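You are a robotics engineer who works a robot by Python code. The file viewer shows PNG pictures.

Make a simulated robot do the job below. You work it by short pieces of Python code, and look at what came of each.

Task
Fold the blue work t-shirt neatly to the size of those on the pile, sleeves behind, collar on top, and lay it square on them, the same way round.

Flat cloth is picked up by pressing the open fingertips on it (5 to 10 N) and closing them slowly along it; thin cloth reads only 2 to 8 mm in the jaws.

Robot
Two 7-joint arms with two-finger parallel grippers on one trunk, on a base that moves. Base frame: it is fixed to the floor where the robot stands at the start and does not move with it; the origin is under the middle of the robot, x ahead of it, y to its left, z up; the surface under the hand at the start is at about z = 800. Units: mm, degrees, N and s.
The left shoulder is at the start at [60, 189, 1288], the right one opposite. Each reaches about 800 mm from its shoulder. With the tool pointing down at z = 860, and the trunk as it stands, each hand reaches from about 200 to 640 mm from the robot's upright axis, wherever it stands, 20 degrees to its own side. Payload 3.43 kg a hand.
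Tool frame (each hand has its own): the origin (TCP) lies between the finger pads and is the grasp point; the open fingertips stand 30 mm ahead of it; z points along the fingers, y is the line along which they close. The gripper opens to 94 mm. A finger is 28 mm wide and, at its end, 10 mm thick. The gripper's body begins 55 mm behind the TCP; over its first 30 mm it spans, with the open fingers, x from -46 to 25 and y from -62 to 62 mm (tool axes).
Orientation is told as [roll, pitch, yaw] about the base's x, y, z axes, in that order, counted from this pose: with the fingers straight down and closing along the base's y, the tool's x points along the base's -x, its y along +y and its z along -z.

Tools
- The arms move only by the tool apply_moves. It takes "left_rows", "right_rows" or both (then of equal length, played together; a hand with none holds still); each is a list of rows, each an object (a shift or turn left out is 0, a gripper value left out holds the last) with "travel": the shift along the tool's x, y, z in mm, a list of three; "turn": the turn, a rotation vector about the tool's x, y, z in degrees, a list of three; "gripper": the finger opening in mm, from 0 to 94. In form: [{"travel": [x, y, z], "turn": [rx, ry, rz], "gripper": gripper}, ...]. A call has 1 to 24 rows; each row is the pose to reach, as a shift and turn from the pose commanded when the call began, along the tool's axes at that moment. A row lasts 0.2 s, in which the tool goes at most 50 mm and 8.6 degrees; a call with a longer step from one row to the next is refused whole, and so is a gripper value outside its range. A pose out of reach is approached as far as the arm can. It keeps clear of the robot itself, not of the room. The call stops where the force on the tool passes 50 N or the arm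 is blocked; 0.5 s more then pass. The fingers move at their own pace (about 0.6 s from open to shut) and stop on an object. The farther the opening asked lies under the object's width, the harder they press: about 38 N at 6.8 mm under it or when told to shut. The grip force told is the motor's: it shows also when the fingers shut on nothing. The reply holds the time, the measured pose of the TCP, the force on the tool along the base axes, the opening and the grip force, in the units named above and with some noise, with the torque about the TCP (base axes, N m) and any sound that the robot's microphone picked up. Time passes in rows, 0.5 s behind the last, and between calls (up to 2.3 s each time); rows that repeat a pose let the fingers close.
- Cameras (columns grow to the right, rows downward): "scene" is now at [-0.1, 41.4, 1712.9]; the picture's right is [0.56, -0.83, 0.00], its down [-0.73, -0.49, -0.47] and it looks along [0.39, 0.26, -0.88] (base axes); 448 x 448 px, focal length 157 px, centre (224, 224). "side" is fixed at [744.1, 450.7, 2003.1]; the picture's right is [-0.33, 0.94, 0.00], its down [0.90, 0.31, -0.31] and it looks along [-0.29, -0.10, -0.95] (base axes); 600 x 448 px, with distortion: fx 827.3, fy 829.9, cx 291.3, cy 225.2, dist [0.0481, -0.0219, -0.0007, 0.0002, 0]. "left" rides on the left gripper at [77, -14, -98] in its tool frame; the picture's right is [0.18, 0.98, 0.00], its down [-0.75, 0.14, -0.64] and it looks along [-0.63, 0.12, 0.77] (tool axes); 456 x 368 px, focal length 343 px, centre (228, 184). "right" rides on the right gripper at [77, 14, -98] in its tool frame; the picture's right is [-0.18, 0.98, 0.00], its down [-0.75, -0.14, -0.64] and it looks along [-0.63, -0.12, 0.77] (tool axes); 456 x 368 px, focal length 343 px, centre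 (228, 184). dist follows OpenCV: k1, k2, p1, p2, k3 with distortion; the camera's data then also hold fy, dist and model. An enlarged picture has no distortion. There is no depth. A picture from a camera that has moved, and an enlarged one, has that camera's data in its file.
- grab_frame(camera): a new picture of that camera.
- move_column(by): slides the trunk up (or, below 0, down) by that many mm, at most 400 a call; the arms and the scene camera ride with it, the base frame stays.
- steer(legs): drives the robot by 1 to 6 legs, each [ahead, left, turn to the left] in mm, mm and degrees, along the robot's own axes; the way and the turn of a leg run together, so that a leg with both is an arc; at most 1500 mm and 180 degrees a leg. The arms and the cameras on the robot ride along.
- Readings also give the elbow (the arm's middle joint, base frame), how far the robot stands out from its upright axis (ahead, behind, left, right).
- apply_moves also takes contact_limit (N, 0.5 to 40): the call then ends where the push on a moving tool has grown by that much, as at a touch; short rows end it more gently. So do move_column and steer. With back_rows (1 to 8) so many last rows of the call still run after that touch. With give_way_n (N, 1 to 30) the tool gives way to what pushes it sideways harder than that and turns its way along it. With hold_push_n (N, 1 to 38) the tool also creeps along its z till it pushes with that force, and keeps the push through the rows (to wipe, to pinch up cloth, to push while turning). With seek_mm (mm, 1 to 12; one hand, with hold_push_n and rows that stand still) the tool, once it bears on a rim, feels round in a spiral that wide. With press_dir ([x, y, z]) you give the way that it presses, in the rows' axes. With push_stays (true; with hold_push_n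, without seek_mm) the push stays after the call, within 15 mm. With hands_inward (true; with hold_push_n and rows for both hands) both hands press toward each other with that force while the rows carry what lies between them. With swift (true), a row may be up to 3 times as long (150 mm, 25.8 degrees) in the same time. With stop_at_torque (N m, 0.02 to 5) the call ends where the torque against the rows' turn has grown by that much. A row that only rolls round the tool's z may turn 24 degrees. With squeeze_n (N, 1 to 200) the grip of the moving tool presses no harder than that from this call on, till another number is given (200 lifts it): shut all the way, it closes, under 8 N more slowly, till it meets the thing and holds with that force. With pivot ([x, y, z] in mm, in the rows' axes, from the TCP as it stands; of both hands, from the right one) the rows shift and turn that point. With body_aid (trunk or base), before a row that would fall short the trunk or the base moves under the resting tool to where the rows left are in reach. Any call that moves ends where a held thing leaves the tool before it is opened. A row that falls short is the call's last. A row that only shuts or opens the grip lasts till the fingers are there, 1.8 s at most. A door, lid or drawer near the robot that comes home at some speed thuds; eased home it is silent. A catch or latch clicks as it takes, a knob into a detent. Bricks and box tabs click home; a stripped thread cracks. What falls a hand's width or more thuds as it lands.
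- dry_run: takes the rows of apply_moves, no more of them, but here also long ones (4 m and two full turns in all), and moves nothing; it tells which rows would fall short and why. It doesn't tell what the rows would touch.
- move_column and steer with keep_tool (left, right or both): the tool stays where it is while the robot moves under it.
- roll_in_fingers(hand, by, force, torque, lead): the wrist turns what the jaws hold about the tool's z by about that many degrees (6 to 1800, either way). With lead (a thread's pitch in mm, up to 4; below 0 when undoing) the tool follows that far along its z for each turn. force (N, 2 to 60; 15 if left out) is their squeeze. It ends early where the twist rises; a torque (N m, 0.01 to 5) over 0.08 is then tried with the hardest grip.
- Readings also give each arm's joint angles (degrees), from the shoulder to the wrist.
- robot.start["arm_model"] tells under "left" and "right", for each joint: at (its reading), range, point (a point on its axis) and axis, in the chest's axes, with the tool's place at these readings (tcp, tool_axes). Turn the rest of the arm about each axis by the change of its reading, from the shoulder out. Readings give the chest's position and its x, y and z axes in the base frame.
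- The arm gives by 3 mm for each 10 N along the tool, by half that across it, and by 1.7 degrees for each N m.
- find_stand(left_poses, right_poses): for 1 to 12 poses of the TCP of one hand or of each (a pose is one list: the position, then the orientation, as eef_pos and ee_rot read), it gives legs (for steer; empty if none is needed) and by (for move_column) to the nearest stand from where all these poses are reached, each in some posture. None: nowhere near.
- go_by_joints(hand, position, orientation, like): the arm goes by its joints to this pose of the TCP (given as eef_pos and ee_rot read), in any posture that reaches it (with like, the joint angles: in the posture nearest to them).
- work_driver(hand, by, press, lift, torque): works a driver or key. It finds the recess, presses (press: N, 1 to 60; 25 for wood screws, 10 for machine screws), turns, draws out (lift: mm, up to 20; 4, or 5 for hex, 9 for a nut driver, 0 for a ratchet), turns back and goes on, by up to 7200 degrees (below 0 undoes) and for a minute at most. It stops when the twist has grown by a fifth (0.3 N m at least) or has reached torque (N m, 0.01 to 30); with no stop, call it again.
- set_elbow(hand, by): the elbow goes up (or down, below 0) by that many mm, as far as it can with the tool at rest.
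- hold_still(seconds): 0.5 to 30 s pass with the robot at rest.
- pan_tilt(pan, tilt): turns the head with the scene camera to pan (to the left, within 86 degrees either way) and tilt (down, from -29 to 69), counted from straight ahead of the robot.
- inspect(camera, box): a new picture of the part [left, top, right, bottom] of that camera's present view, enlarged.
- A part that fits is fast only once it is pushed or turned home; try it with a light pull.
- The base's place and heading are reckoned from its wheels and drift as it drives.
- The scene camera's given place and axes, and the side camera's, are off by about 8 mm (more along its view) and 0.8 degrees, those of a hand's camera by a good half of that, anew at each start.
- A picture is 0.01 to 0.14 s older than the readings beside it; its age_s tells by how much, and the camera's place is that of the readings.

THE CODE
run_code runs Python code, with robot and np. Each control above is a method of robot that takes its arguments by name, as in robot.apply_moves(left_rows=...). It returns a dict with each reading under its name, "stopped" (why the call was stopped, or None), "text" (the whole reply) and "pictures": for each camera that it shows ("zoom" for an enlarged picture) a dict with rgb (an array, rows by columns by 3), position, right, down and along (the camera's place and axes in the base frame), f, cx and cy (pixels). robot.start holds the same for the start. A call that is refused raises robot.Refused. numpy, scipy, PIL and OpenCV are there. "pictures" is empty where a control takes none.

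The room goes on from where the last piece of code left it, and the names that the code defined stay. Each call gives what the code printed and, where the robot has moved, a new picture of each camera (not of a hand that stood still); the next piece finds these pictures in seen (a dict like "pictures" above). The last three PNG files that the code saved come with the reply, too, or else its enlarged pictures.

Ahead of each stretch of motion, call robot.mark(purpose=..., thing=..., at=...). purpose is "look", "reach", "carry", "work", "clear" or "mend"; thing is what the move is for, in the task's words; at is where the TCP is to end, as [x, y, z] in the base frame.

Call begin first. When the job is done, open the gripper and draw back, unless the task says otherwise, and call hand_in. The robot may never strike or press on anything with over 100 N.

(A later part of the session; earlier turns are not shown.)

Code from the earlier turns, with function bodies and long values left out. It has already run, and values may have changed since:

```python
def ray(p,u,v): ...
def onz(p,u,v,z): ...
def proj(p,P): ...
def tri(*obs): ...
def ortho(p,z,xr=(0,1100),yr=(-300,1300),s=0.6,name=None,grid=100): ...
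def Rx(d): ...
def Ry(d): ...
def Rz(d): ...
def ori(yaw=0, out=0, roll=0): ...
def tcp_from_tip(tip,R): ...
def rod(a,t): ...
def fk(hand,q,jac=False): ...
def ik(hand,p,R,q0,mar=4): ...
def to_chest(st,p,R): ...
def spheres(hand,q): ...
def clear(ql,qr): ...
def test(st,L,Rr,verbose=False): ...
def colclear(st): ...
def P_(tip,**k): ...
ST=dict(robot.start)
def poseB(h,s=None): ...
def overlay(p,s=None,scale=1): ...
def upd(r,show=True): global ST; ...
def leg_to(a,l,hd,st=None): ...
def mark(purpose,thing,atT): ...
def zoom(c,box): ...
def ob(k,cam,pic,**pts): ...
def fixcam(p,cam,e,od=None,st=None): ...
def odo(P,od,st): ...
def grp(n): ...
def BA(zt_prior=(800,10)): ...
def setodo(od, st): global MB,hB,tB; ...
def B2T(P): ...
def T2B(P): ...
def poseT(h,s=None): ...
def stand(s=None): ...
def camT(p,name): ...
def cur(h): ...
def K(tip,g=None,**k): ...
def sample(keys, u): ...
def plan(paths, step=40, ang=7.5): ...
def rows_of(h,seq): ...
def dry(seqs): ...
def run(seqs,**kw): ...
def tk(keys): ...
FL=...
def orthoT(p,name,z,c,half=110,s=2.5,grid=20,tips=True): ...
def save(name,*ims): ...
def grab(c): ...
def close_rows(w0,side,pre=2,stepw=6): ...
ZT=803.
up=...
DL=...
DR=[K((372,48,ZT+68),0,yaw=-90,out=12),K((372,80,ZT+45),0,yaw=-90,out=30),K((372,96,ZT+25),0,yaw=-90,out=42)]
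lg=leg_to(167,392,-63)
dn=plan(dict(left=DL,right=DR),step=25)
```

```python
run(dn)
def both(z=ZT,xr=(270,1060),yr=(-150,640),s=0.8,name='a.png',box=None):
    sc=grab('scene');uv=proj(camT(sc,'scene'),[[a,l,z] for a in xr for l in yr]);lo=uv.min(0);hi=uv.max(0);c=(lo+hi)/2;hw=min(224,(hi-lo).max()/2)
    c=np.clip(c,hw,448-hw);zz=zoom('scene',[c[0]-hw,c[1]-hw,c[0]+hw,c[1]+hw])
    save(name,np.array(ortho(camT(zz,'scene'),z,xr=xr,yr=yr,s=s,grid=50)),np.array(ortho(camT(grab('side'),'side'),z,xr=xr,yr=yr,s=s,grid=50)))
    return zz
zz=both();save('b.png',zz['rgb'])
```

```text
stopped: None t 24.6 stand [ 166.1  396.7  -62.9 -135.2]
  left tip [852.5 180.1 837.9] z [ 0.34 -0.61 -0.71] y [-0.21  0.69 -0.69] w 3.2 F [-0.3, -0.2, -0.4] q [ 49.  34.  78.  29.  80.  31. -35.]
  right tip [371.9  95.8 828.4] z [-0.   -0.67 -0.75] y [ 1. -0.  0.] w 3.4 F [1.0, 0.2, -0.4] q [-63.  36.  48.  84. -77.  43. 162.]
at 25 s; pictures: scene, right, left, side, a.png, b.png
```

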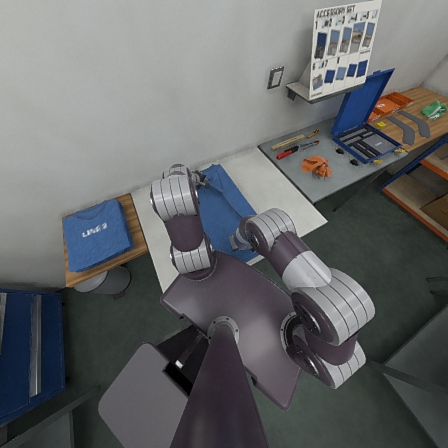

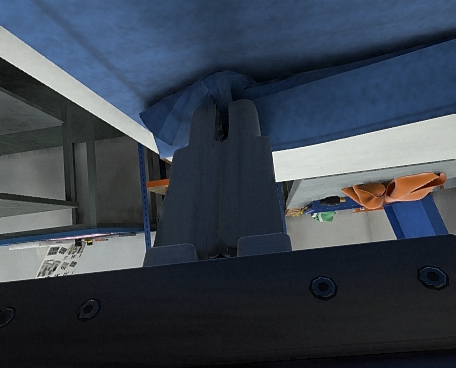

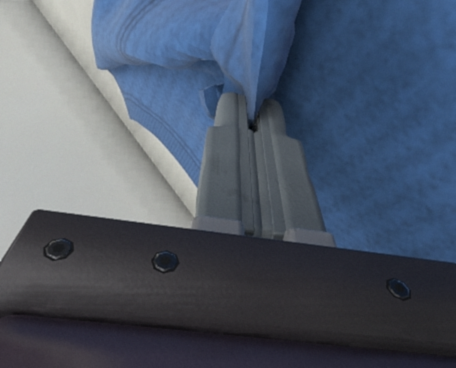

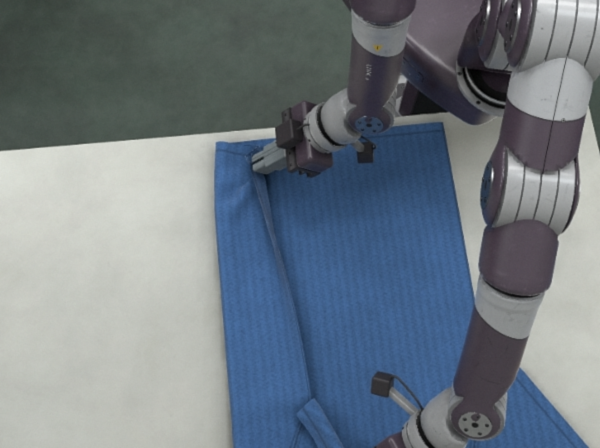

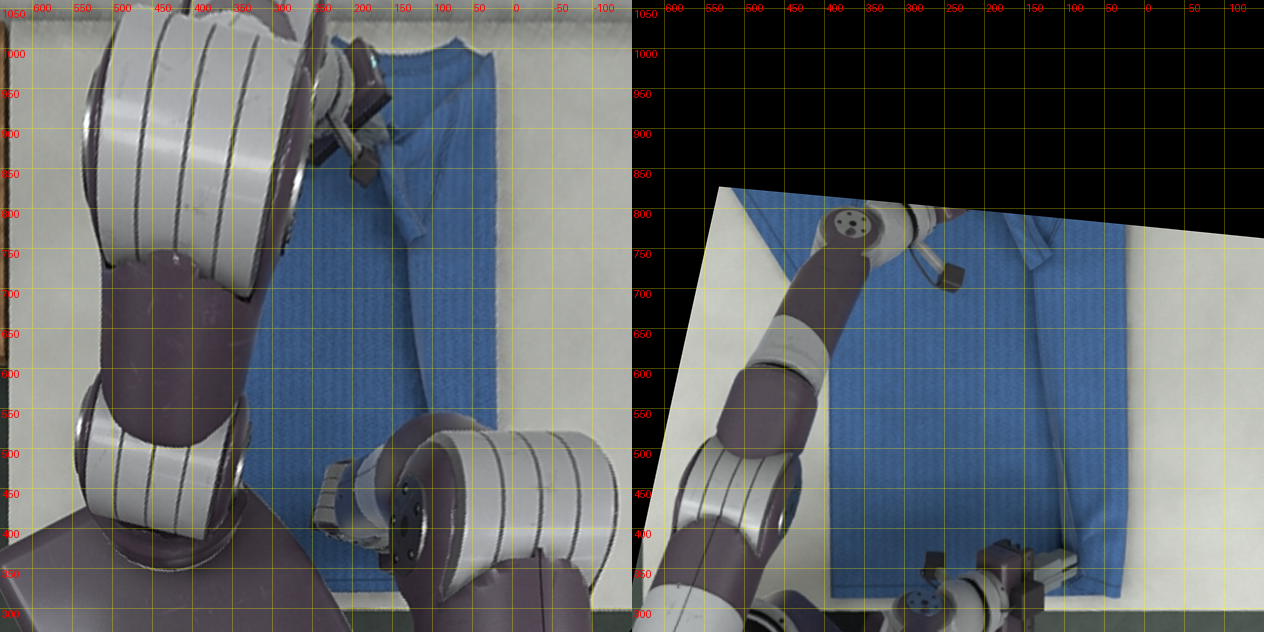

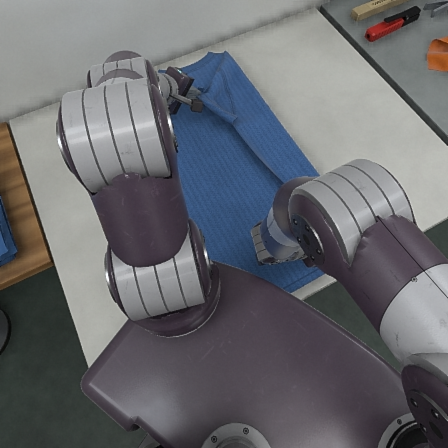

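```python
save('a.png',zoom('side',[200,120,350,232])['rgb'],zoom('side',[230,336,380,448])['rgb'])
save('b.png',zoom('scene',[180,155,255,230])['rgb'])
```

```text
at 25 s; pictures: a.png, b.png
```

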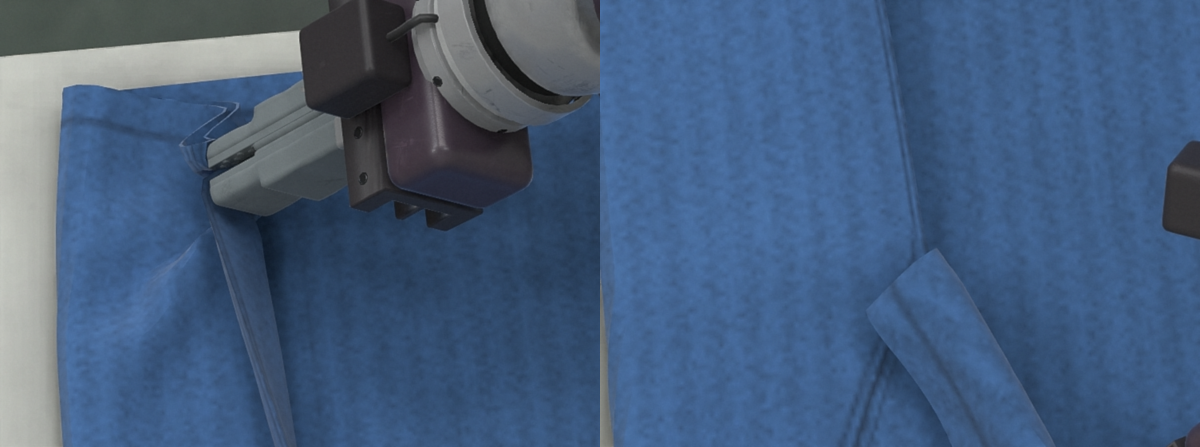

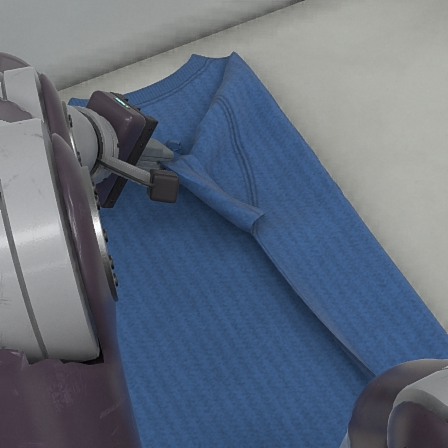

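```python
kl=dict(yaw=12,out=20,roll=-47);kr=dict(yaw=-90,out=42)
mark('clear','let go of the folded-in right side',tcp_from_tip((850,245,ZT+100),ori(**kl)))
s1=plan(dict(left=[K((852,173,ZT+32),0,**kl),K((852,167,ZT+28),0,**kl),K((853,163,ZT+33),25,**kl),K((853,163,ZT+37),50,**kl),K((853,168,ZT+38),50,**kl),K((853,215,ZT+48),50,**kl),K((850,245,ZT+100),50,yaw=8,out=22,roll=-30)],
             right=[K((370,89,ZT+22),0,**kr),K((368,83,ZT+18),0,**kr),K((360,83,ZT+18),25,**kr),K((350,83,ZT+18),50,**kr),K((350,86,ZT+20),50,**kr),K((352,115,ZT+45),50,**kr),K((365,120,ZT+100),50,yaw=-80,out=20)]),step=25)
dry(s1);run(s1)
zz=both();save('b.png',zz['rgb'])
```

```text
11 rows; right hand would fall short: row 7 (row 7: the arm would meet the robot's body; short by 14.0 mm and 0.0 degrees; another posture of the arm reaches the last pose; with body_aid the robot looks for a place from which the rows are in reach)
stopped: None t 27.4 stand [ 166.1  396.7  -62.9 -135.2]
  left tip [853.2 215.4 851. ] z [ 0.33 -0.64 -0.69] y [-0.21  0.67 -0.72] w 50.0 F [-0.3, 0.1, -0.4] q [ 55.  31.  79.  31.  79.  37. -37.]
  right tip [352.3 103.6 837.7] z [ 0.   -0.67 -0.74] y [1. 0. 0.] w 49.3 F [0.4, 0.1, -0.3] q [-64.  32.  51.  87. -79.  43. 166.]
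at 27 s; pictures: scene, right, left, side, a.png, b.png
```

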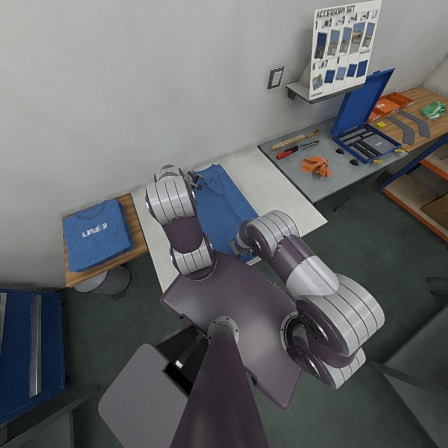

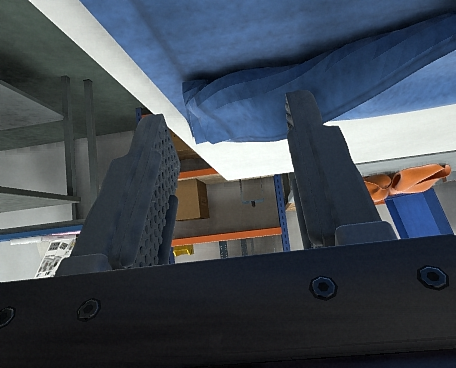

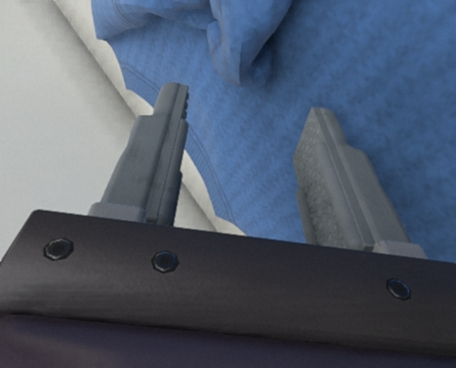

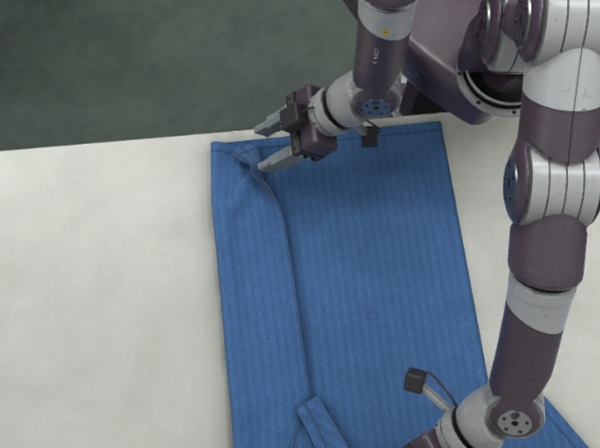

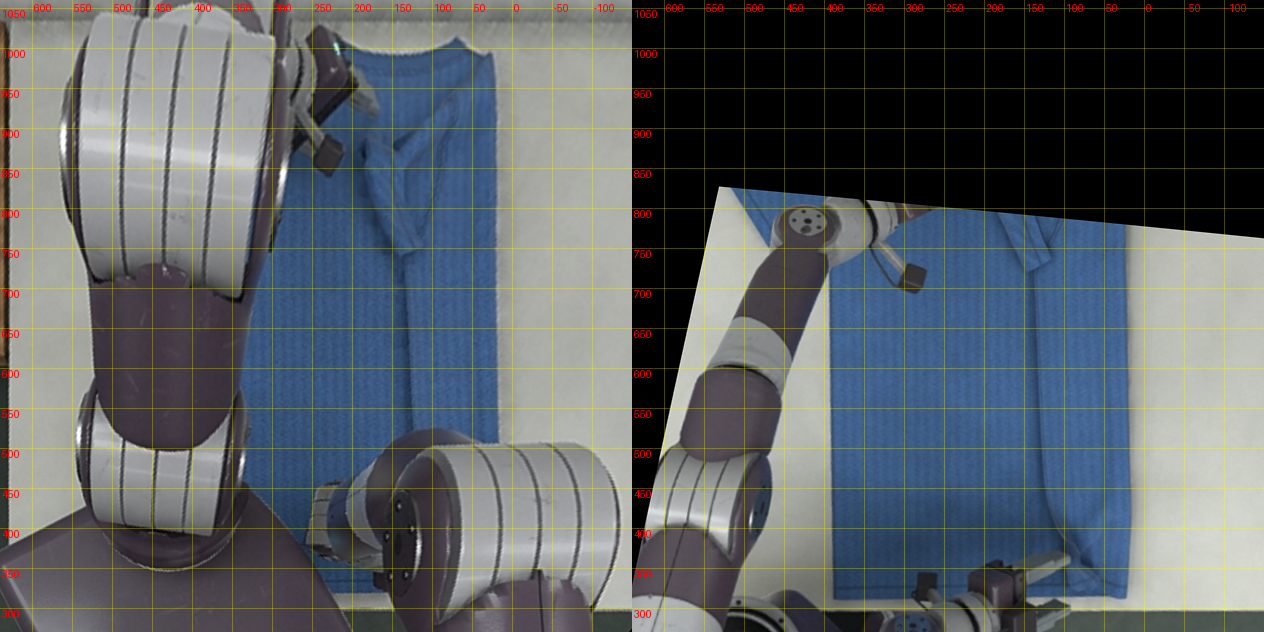

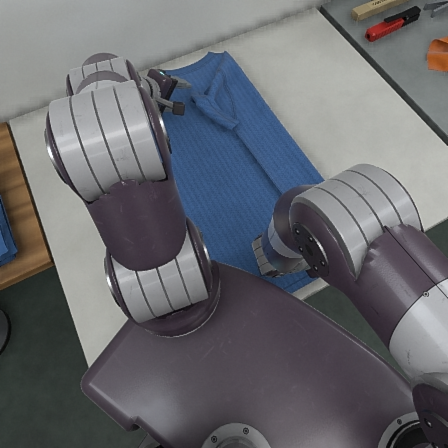

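```python
save('a.png',zoom('side',[195,115,315,205])['rgb'],zoom('side',[230,336,380,448])['rgb'])
save('b.png',zoom('scene',[180,155,255,230])['rgb'],zoom('left',[60,0,360,240])['rgb'],zoom('right',[150,0,456,200])['rgb'])
```

```text
at 27 s; pictures: a.png, b.png
```

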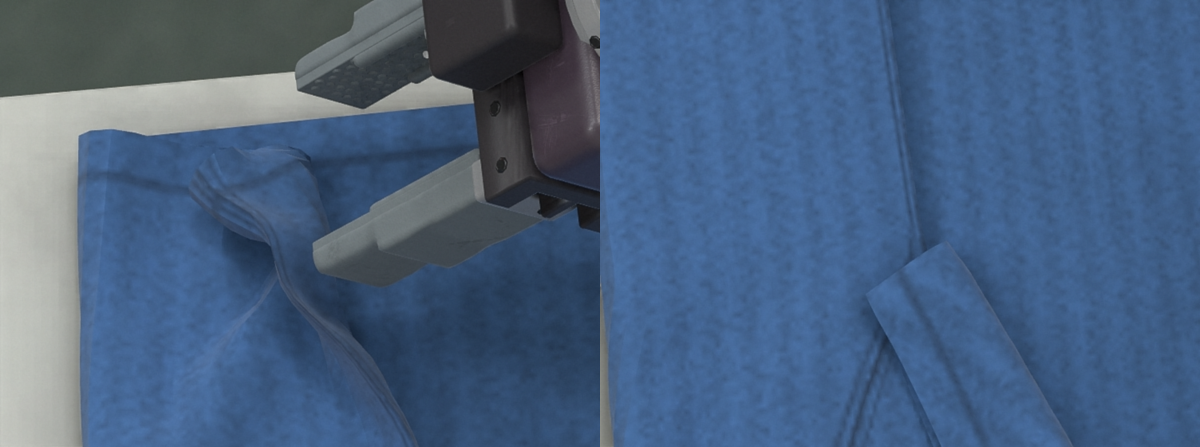

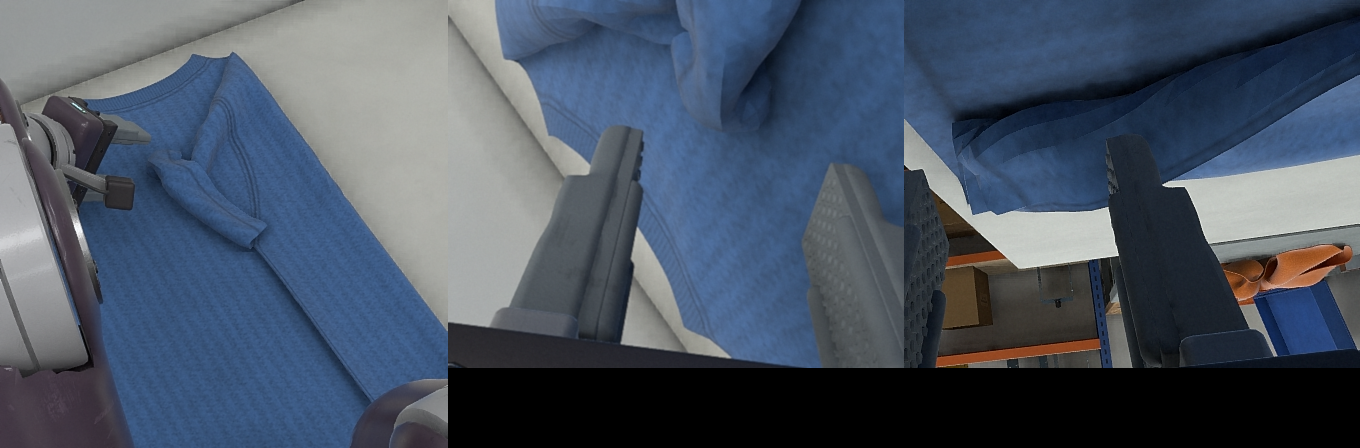

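```python
zs_=camT(zoom('side',[230,336,380,448]),'side');zc_=camT(zoom('scene',[180,155,255,230]),'scene');zl_=camT(zoom('left',[60,0,360,240]),'left')
print(tri((zs_,267,295),(zc_,265,222)),tri((zs_,345,243),(zc_,250,249)))
print('bunch tip',tri((zc_,148,164),(zl_,290,130)),'corner',tri((zc_,160,152),(zl_,235,35)),'shoulder',tri((zc_,234,53),(zl_,57,58)),'neck',tri((zc_,193,55),(zl_,100,135)))
zh_=camT(zoom('side',[195,115,315,205]),'side');zr_=camT(zoom('right',[150,0,456,200]),'right')
print('hem',tri((zh_,308,156),(zr_,48,123)),tri((zh_,190,190),(zr_,70,213)))
save('a.png',np.array(ortho(zc_,815,xr=(680,1040),yr=(-20,280),s=2,grid=20)),np.array(ortho(zl_,815,xr=(680,1040),yr=(-20,280),s=2,grid=20)))
save('b.png',np.array(ortho(zh_,825,xr=(290,480),yr=(-10,180),s=3,grid=20)))
```

```text
(array([740.49, 118.07, 824.16]), [1.3, 1.3]) (array([723.7 , 146.01, 816.27]), [0.3, 0.3])
bunch tip (array([884.59, 185.25, 802.22]), [1.1, 1.1]) corner (array([832.19, 187.1 , 862.9 ]), [7.1, 7.1]) shoulder (array([991.98,  25.64, 802.36]), [0.2, 0.2]) neck (array([1022.16,   64.82,  792.17]), [0.2, 0.2])
hem (array([331.4 ,  94.38, 811.27]), [0.1, 0.1]) (array([336.51,  57.61, 827.51]), [9.1, 9.1])
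at 27 s; pictures: a.png, b.png
```

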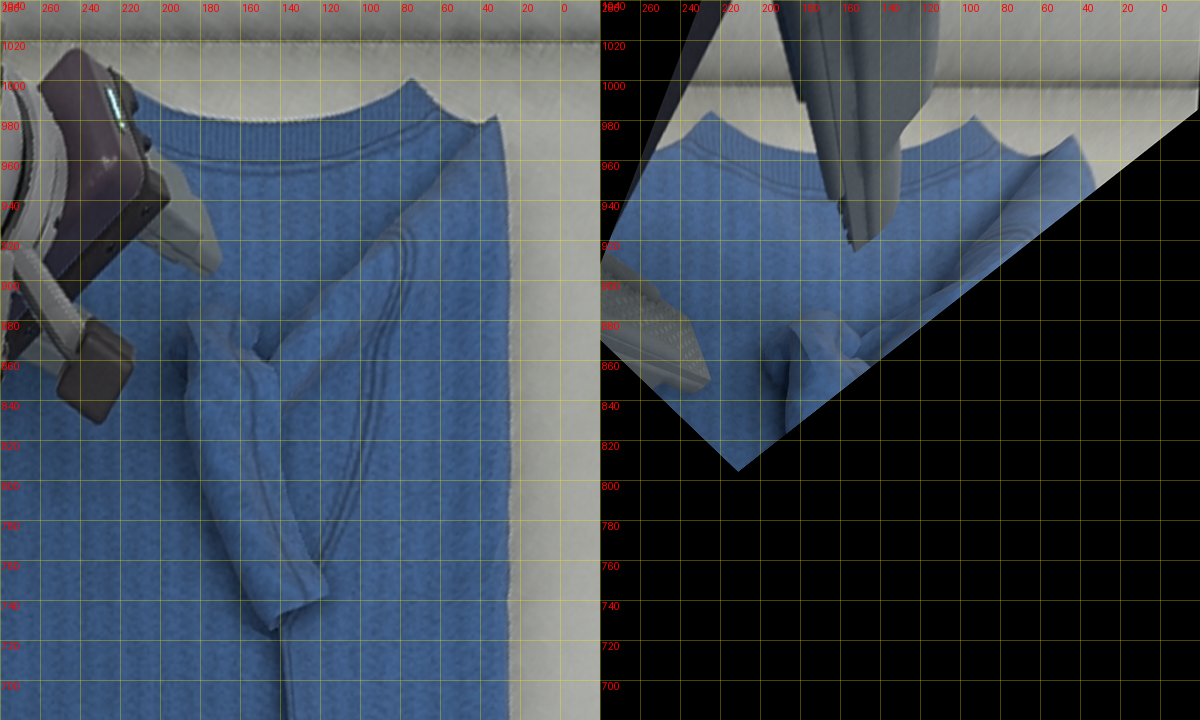

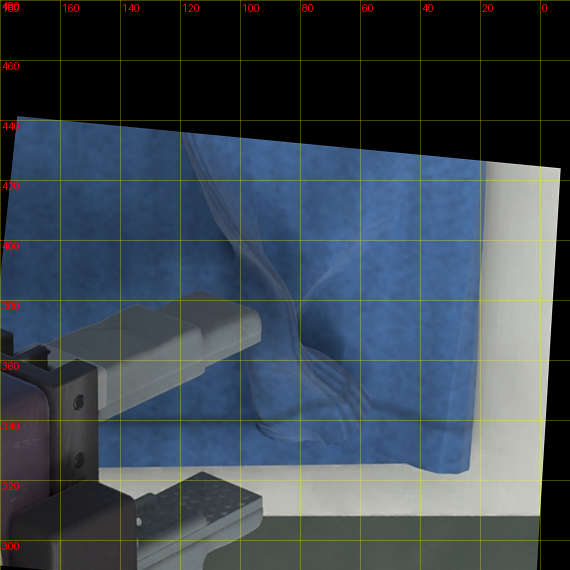

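```python
kl=dict(yaw=-55,out=24);kr=dict(yaw=-90,out=-3)
ML=[K((845,190,ZT+85),60,yaw=-10,out=22,roll=-25),K((815,92,ZT+55),70,**kl),K((812,90,ZT+11),70,**kl),K((803,170,ZT+11),70,**kl),K((794,250,ZT+9),70,**kl),K((800,255,ZT+70),70,**kl)]
MR=[K((355,85,ZT+70),35,yaw=-90,out=22),K((357,40,ZT+55),20,**kr),K((357,40,ZT+11),20,**kr),K((353,90,ZT+10),20,yaw=-90,out=3),K((348,142,ZT+8),20,yaw=-90,out=8),K((360,135,ZT+70),20,yaw=-85,out=5)]
a1=plan(dict(left=ML[:3],right=MR[:3]),step=35);dry(a1)
test(stand(),tk(ML),tk(MR),True)
```

```text
14 rows; every row is in reach
[ 44.  26.  61.  56.  72.  19. -52.] 0.2 [-49.  11.  63.  80. -48.  29. 119.] 0.0 [142.  94.]
[ 30.  47.  33.  61.  27.  19. -46.] 0.0 [-28.  33.  34.  84.   5.  30.  51.] 0.1 [231. 179.]
[ 30.  53.  34.  56.  31.  17. -50.] 0.0 [-28.  40.  36.  81.   6.  26.  50.] 0.0 [230. 179.]
[ 38.  39.  53.  57.  48.  16. -75.] 0.4 [-38.  34.  40.  88. -10.  16.  74.] 0.0 [189. 122.]
[ 48.  28.  67.  55.  55.  19. -91.] 0.3 [-49.  26.  51.  88. -31.  15. 106.] 0.0 [139.  66.]
[ 49.  21.  59.  66.  47.  21. -83.] 0.1 [-46.  25.  35.  99. -14.  20.  81.] 0.0 [123.  77.]
at 27 s; pictures: scene, side
```

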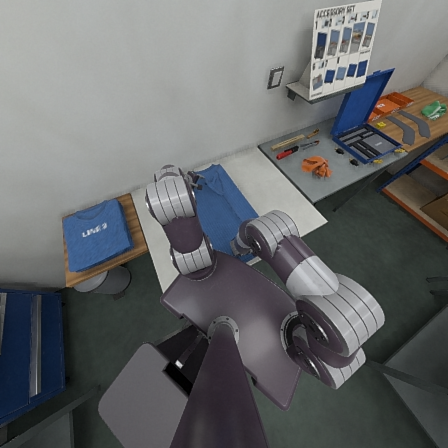

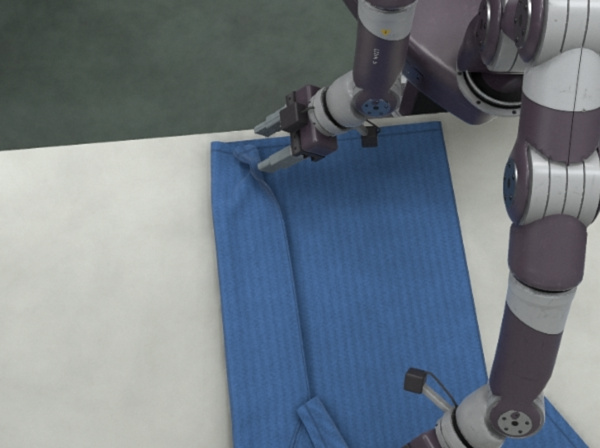

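```python
def dry(seqs):
    n=len(next(iter(seqs.values())));idx=sorted(set(np.linspace(0,n-1,min(n,24)).round().astype(int)))
    r=robot.dry_run(**{h+'_rows':rows_of(h,[s[i] for i in idx]) for h,s in seqs.items()});print(n,'rows;',r['text']);return 'every row is in reach' in r['text']
def go(seqs,**kw):
    if dry(seqs): return run(seqs,**kw)
    print('NOT RUN')
mark('mend','stroke the curled cuff and hem corner flat',tcp_from_tip(*ML[4][:2]))
a2=plan(dict(left=ML[:4],right=MR[:4]),step=30)
go(a2)
save('a.png',zoom('side',[195,115,315,205])['rgb'],zoom('side',[230,336,380,448])['rgb'])
```

```text
17 rows; every row is in reach
stopped: None t 31.3 stand [ 166.1  396.7  -62.9 -135.2]
  left tip [803.2 169.8 813.7] z [ 0.24 -0.34 -0.91] y [0.82 0.58 0.  ] w 68.9 F [-0.1, -0.4, -0.5] q [ 38.  31.  72.  38.  36.  21. -62.]
  right tip [352.4  90.2 813.2] z [-0.   -0.05 -1.  ] y [ 1. -0. -0.] w 19.4 F [0.1, 0.4, 0.1] q [-38.  46.  16. 106. -15.  10.  80.]
at 31 s; pictures: scene, right, left, side, a.png
```

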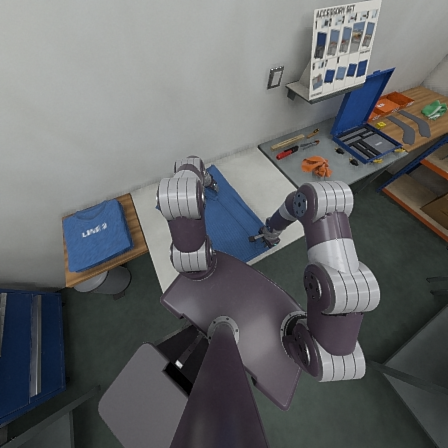

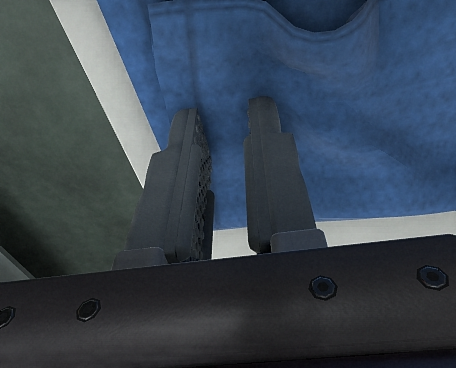

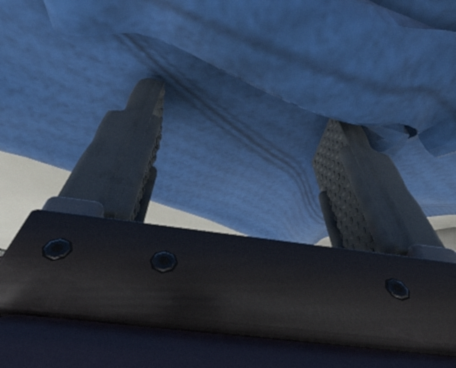

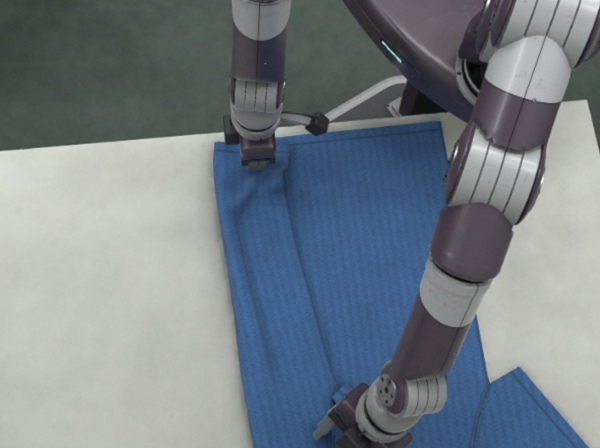

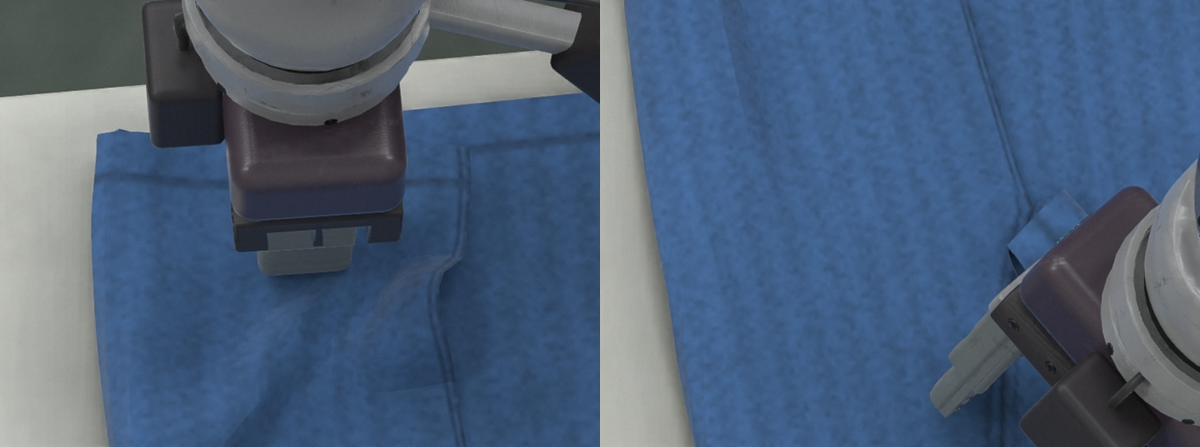

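```python
zz=both();save('b.png',zoom('scene',[180,155,255,230])['rgb'],zoom('left',[200,0,456,206])['rgb'])
```

```text
at 32 s; pictures: a.png, b.png
```

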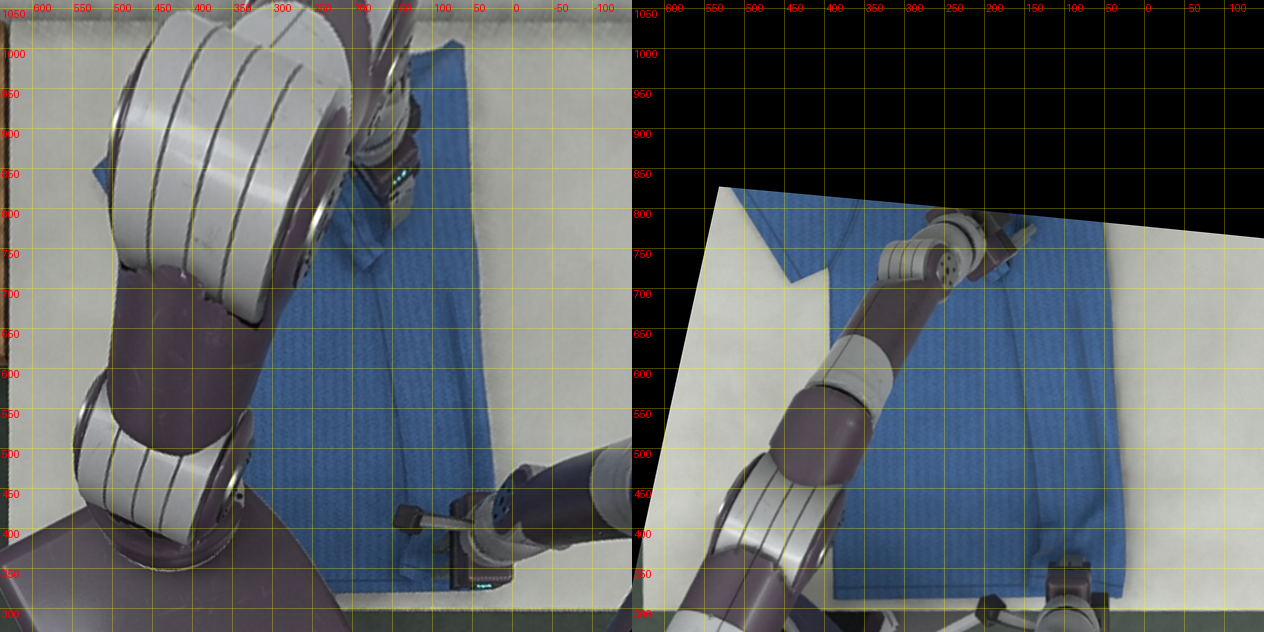

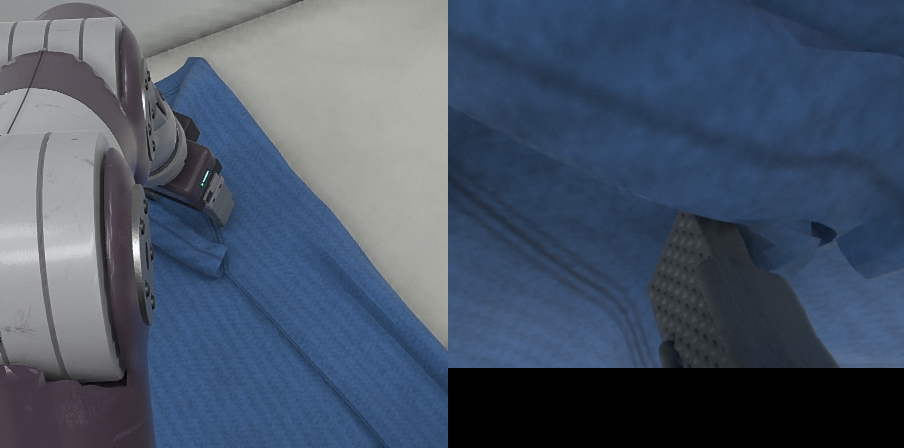

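```python
mark('mend','lay the right flap again on its fold line',tcp_from_tip((830,205,ZT+70),ori(yaw=10,out=22)))
go(plan(dict(left=[K((806,160,ZT+16),70,**kl),K((810,165,ZT+60),70,yaw=-40,out=24),K((815,205,ZT+70),70,yaw=12,out=20)],
             right=[K((353,88,ZT+16),20,yaw=-90,out=3),K((360,75,ZT+60),30,yaw=-85,out=0),K((385,20,ZT+110),45,yaw=-65,out=0)]),step=35))
zz=both();save('b.png',orthoT(grab('left'),'left',815,(820,190),half=130,s=2),orthoT(zoom('scene',[170,150,245,225]),'scene',815,(820,190),half=130,s=2))
```

```text
10 rows; every row is in reach
stopped: None t 34.2 stand [ 166.1  396.7  -62.9 -135.2]
  left tip [815.1 204.8 873.1] z [ 0.33  0.08 -0.94] y [-0.21  0.98  0.  ] w 68.9 F [-0.2, -0.1, 0.0] q [ 30.  27.  60.  50. -28.  32.  67.]
  right tip [385.1  19.6 913. ] z [ 0.  0. -1.] y [0.91 0.42 0.  ] w 45.4 F [-0.1, 0.2, 0.0] q [-30.  42.   4.  99.   0.  34.  31.]
at 34 s; pictures: scene, right, left, side, a.png, b.png
```

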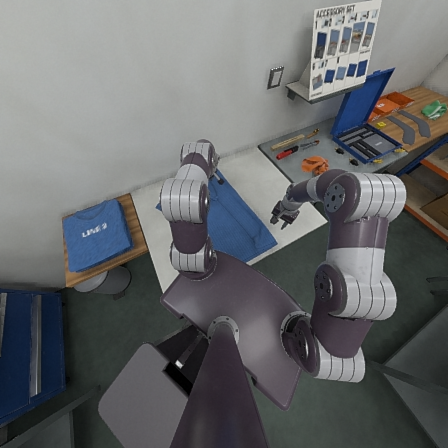

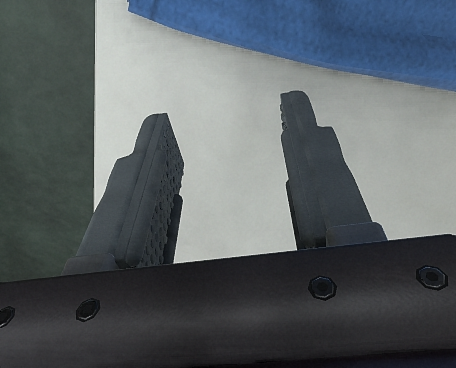

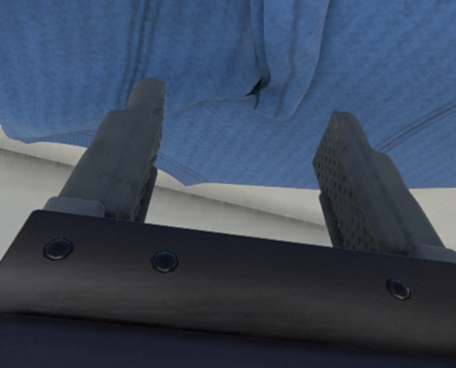

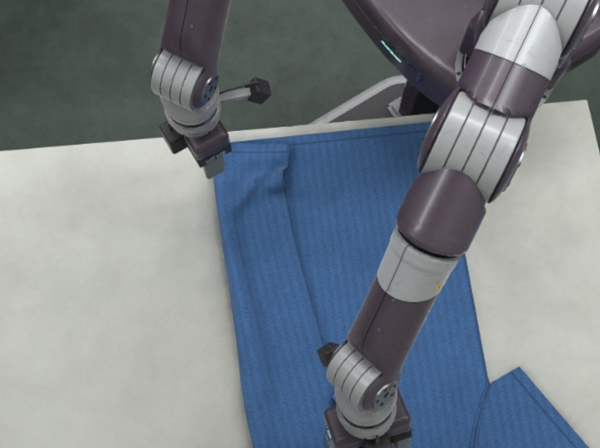

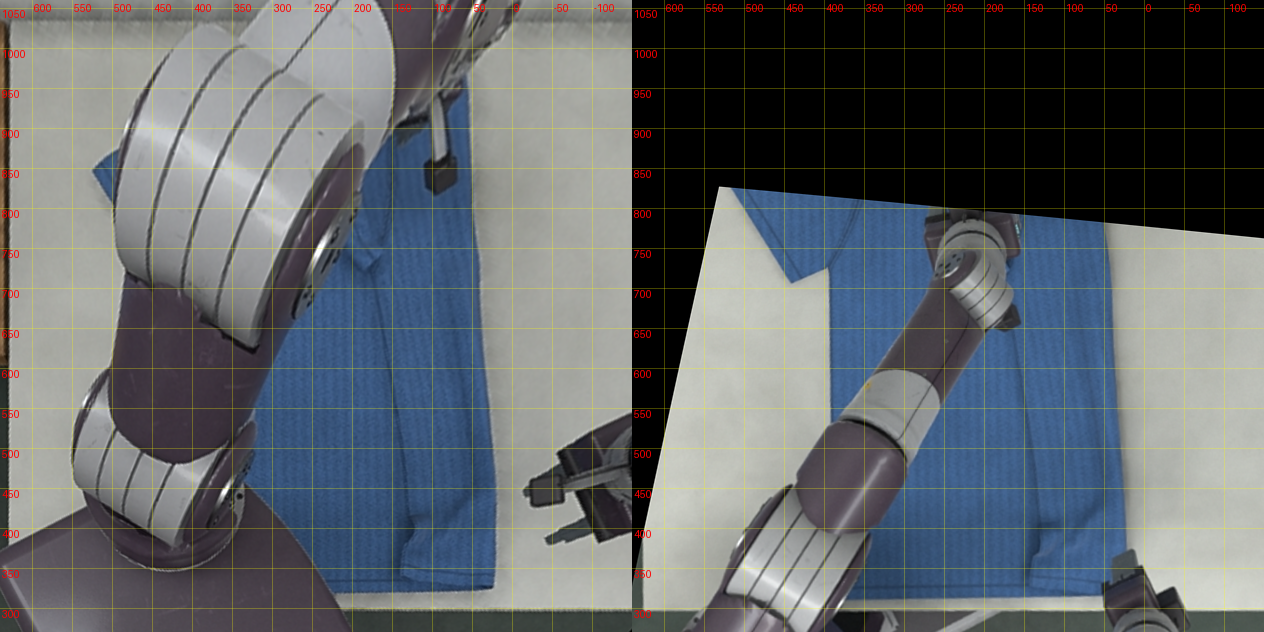

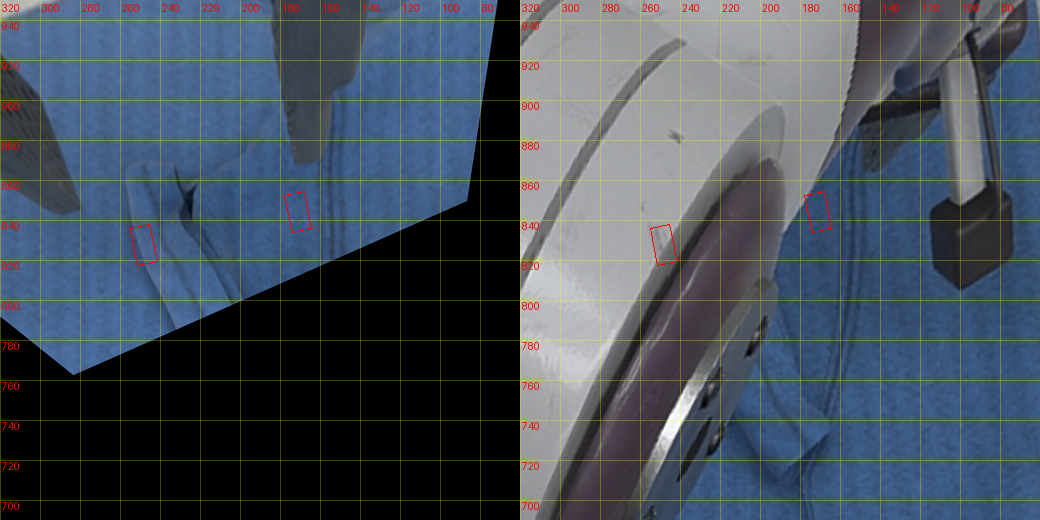

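```python
kh=dict(yaw=20,out=20)
go(plan(dict(left=[K((832,232,ZT+35),56,**kh),K((842,236,ZT+7),56,**kh),K((842,236,ZT+7),40,**kh),K((842,236,ZT+7),28,**kh),K((842,236,ZT+7),15,**kh),K((842,236,ZT+7),0,**kh),K((842,236,ZT+7),0,**kh),K((842,236,ZT+7),0,**kh),K((843,222,ZT+35),0,**kh)]),step=25))
save('a.png',zoom('left',[100,0,356,206])['rgb'])
```

```text
12 rows; every row is in reach
stopped: None t 43.4 stand [ 166.1  396.7  -62.9 -135.2]
  left tip [843.1 221.2 837.8] z [ 0.32  0.11 -0.94] y [-0.34  0.94  0.  ] w 7.0 F [-0.1, -0.3, -0.4] q [ 33.  38.  56.  42. -28.  33.  72.]
  right tip [385.1  19.5 913. ] z [ 0.  0. -1.] y [0.91 0.42 0.  ] w 45.4 F [0.0, 0.2, 0.1] q [-30.  42.   5.  99.   0.  34.  32.]
at 43 s; pictures: scene, left, side, a.png
```

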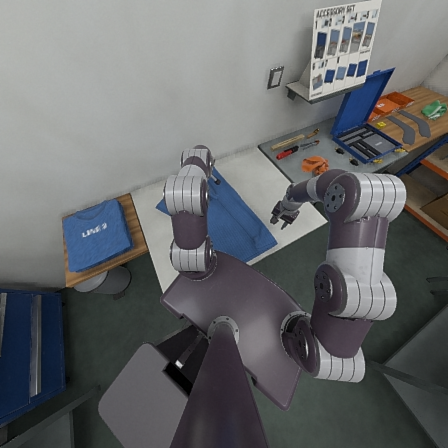

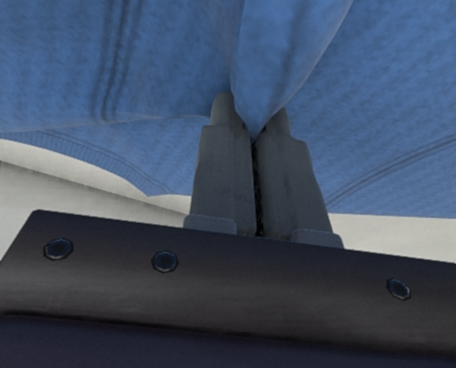

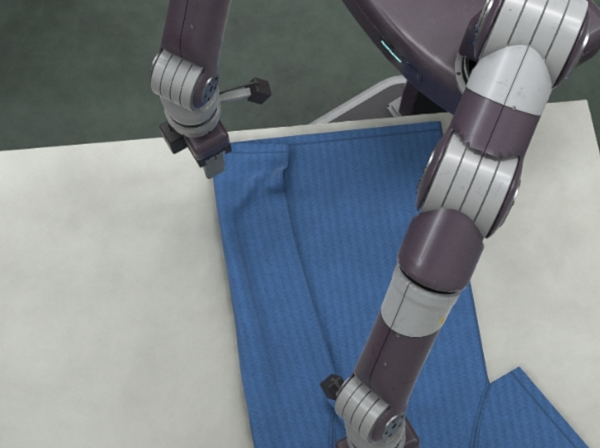

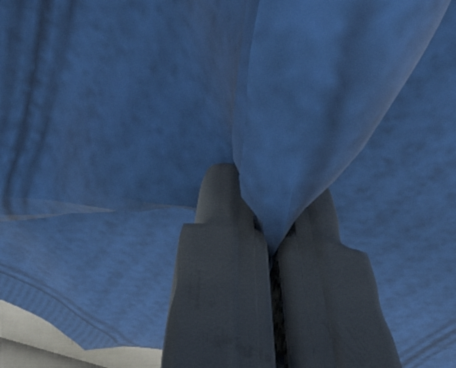

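```python
go(plan(dict(left=[K((845,170,ZT+95),0,yaw=15,out=22),K((845,90,ZT+140),0,yaw=8,out=25),K((845,10,ZT+148),0,yaw=0,out=28),K((842,-50,ZT+128),0,yaw=-8,out=32)]),step=25))
zz=both();save('b.png',zz['rgb'])
```

```text
15 rows; every row is in reach
stopped: None t 47.2 stand [ 166.1  396.7  -62.9 -135.1]
  left tip [843.6 -50.1 931.1] z [ 0.52 -0.07 -0.85] y [0.13 0.99 0.  ] w 6.1 F [-0.5, 0.1, -0.6] q [ 11.  72.  10.  27. -29.  50.  59.]
  right tip [385.2  19.4 912.8] z [ 0.  0. -1.] y [0.91 0.42 0.  ] w 45.4 F [-0.3, 0.1, 0.4] q [-30.  41.   7.  98.   0.  34.  32.]
at 47 s; pictures: scene, left, side, a.png, b.png
```

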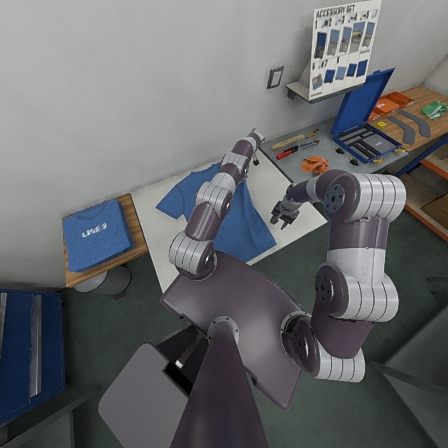

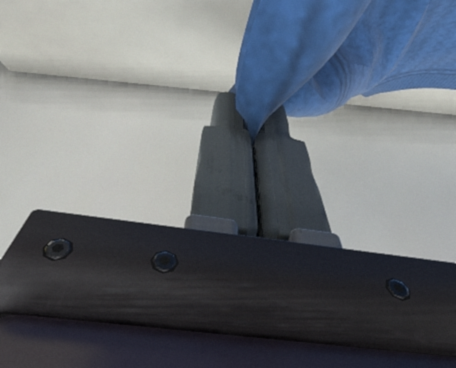

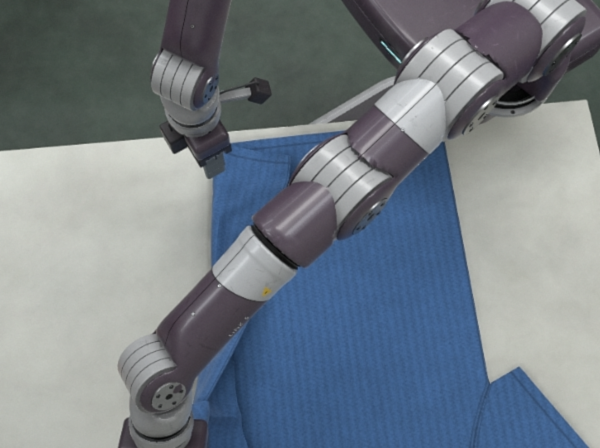

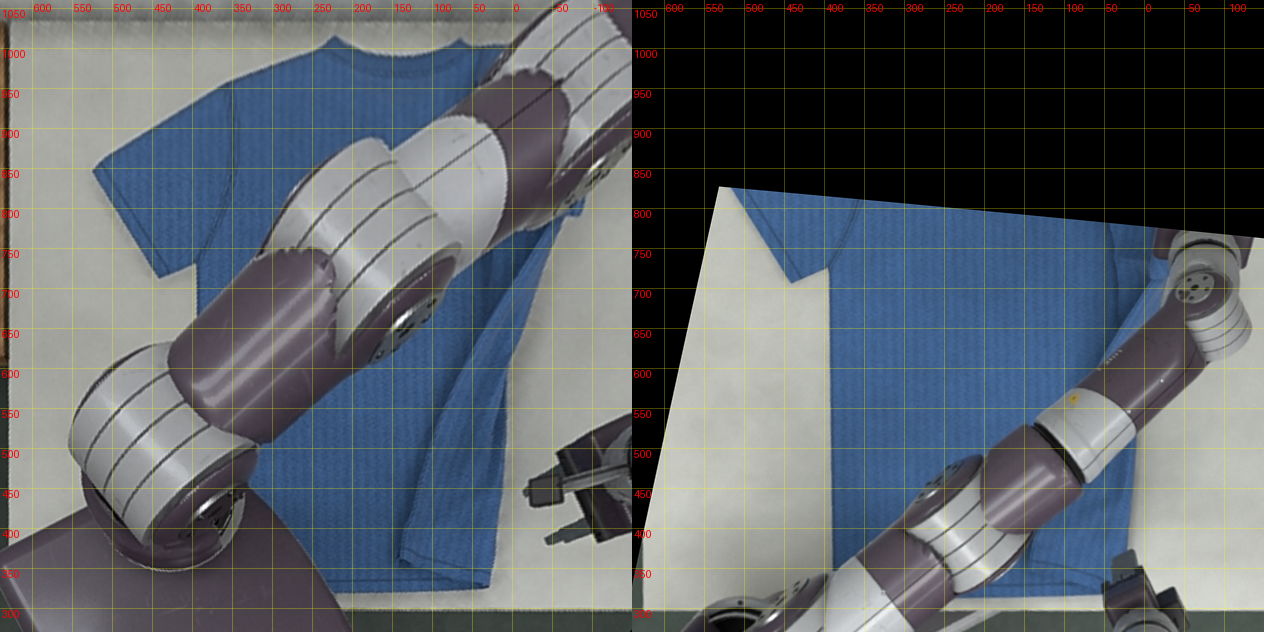

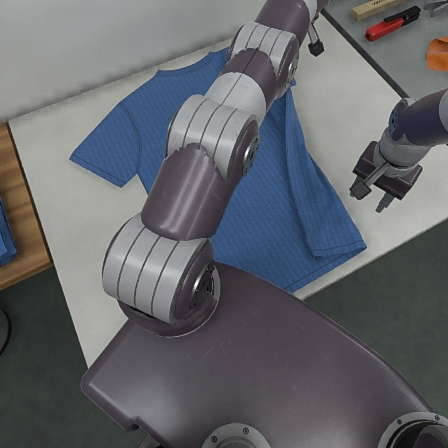

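```python
go(plan(dict(left=[K((843,0,ZT+132),0,yaw=0,out=28),K((844,60,ZT+108),0,yaw=8,out=25,roll=-8),K((844,115,ZT+65),0,yaw=15,out=22,roll=-15),K((845,150,ZT+28),0,yaw=18,out=20,roll=-20)]),step=22))
zz=both();save('b.png',zz['rgb'])
```

```text
14 rows; every row is in reach
stopped: None t 51.0 stand [ 166.1  396.7  -62.9 -134.8]
  left tip [845.1 150.7 830.3] z [ 0.32 -0.22 -0.92] y [-0.31  0.89 -0.32] w 6.1 F [-0.3, -0.1, 0.1] q [34. 45. 40. 58.  9. 14. 42.]
  right tip [385.2  19.7 913. ] z [ 0.  0. -1.] y [0.91 0.42 0.  ] w 45.4 F [-0.4, -0.2, 0.2] q [-30.  41.   7.  98.   0.  34.  31.]
at 51 s; pictures: scene, left, side, a.png, b.png
```

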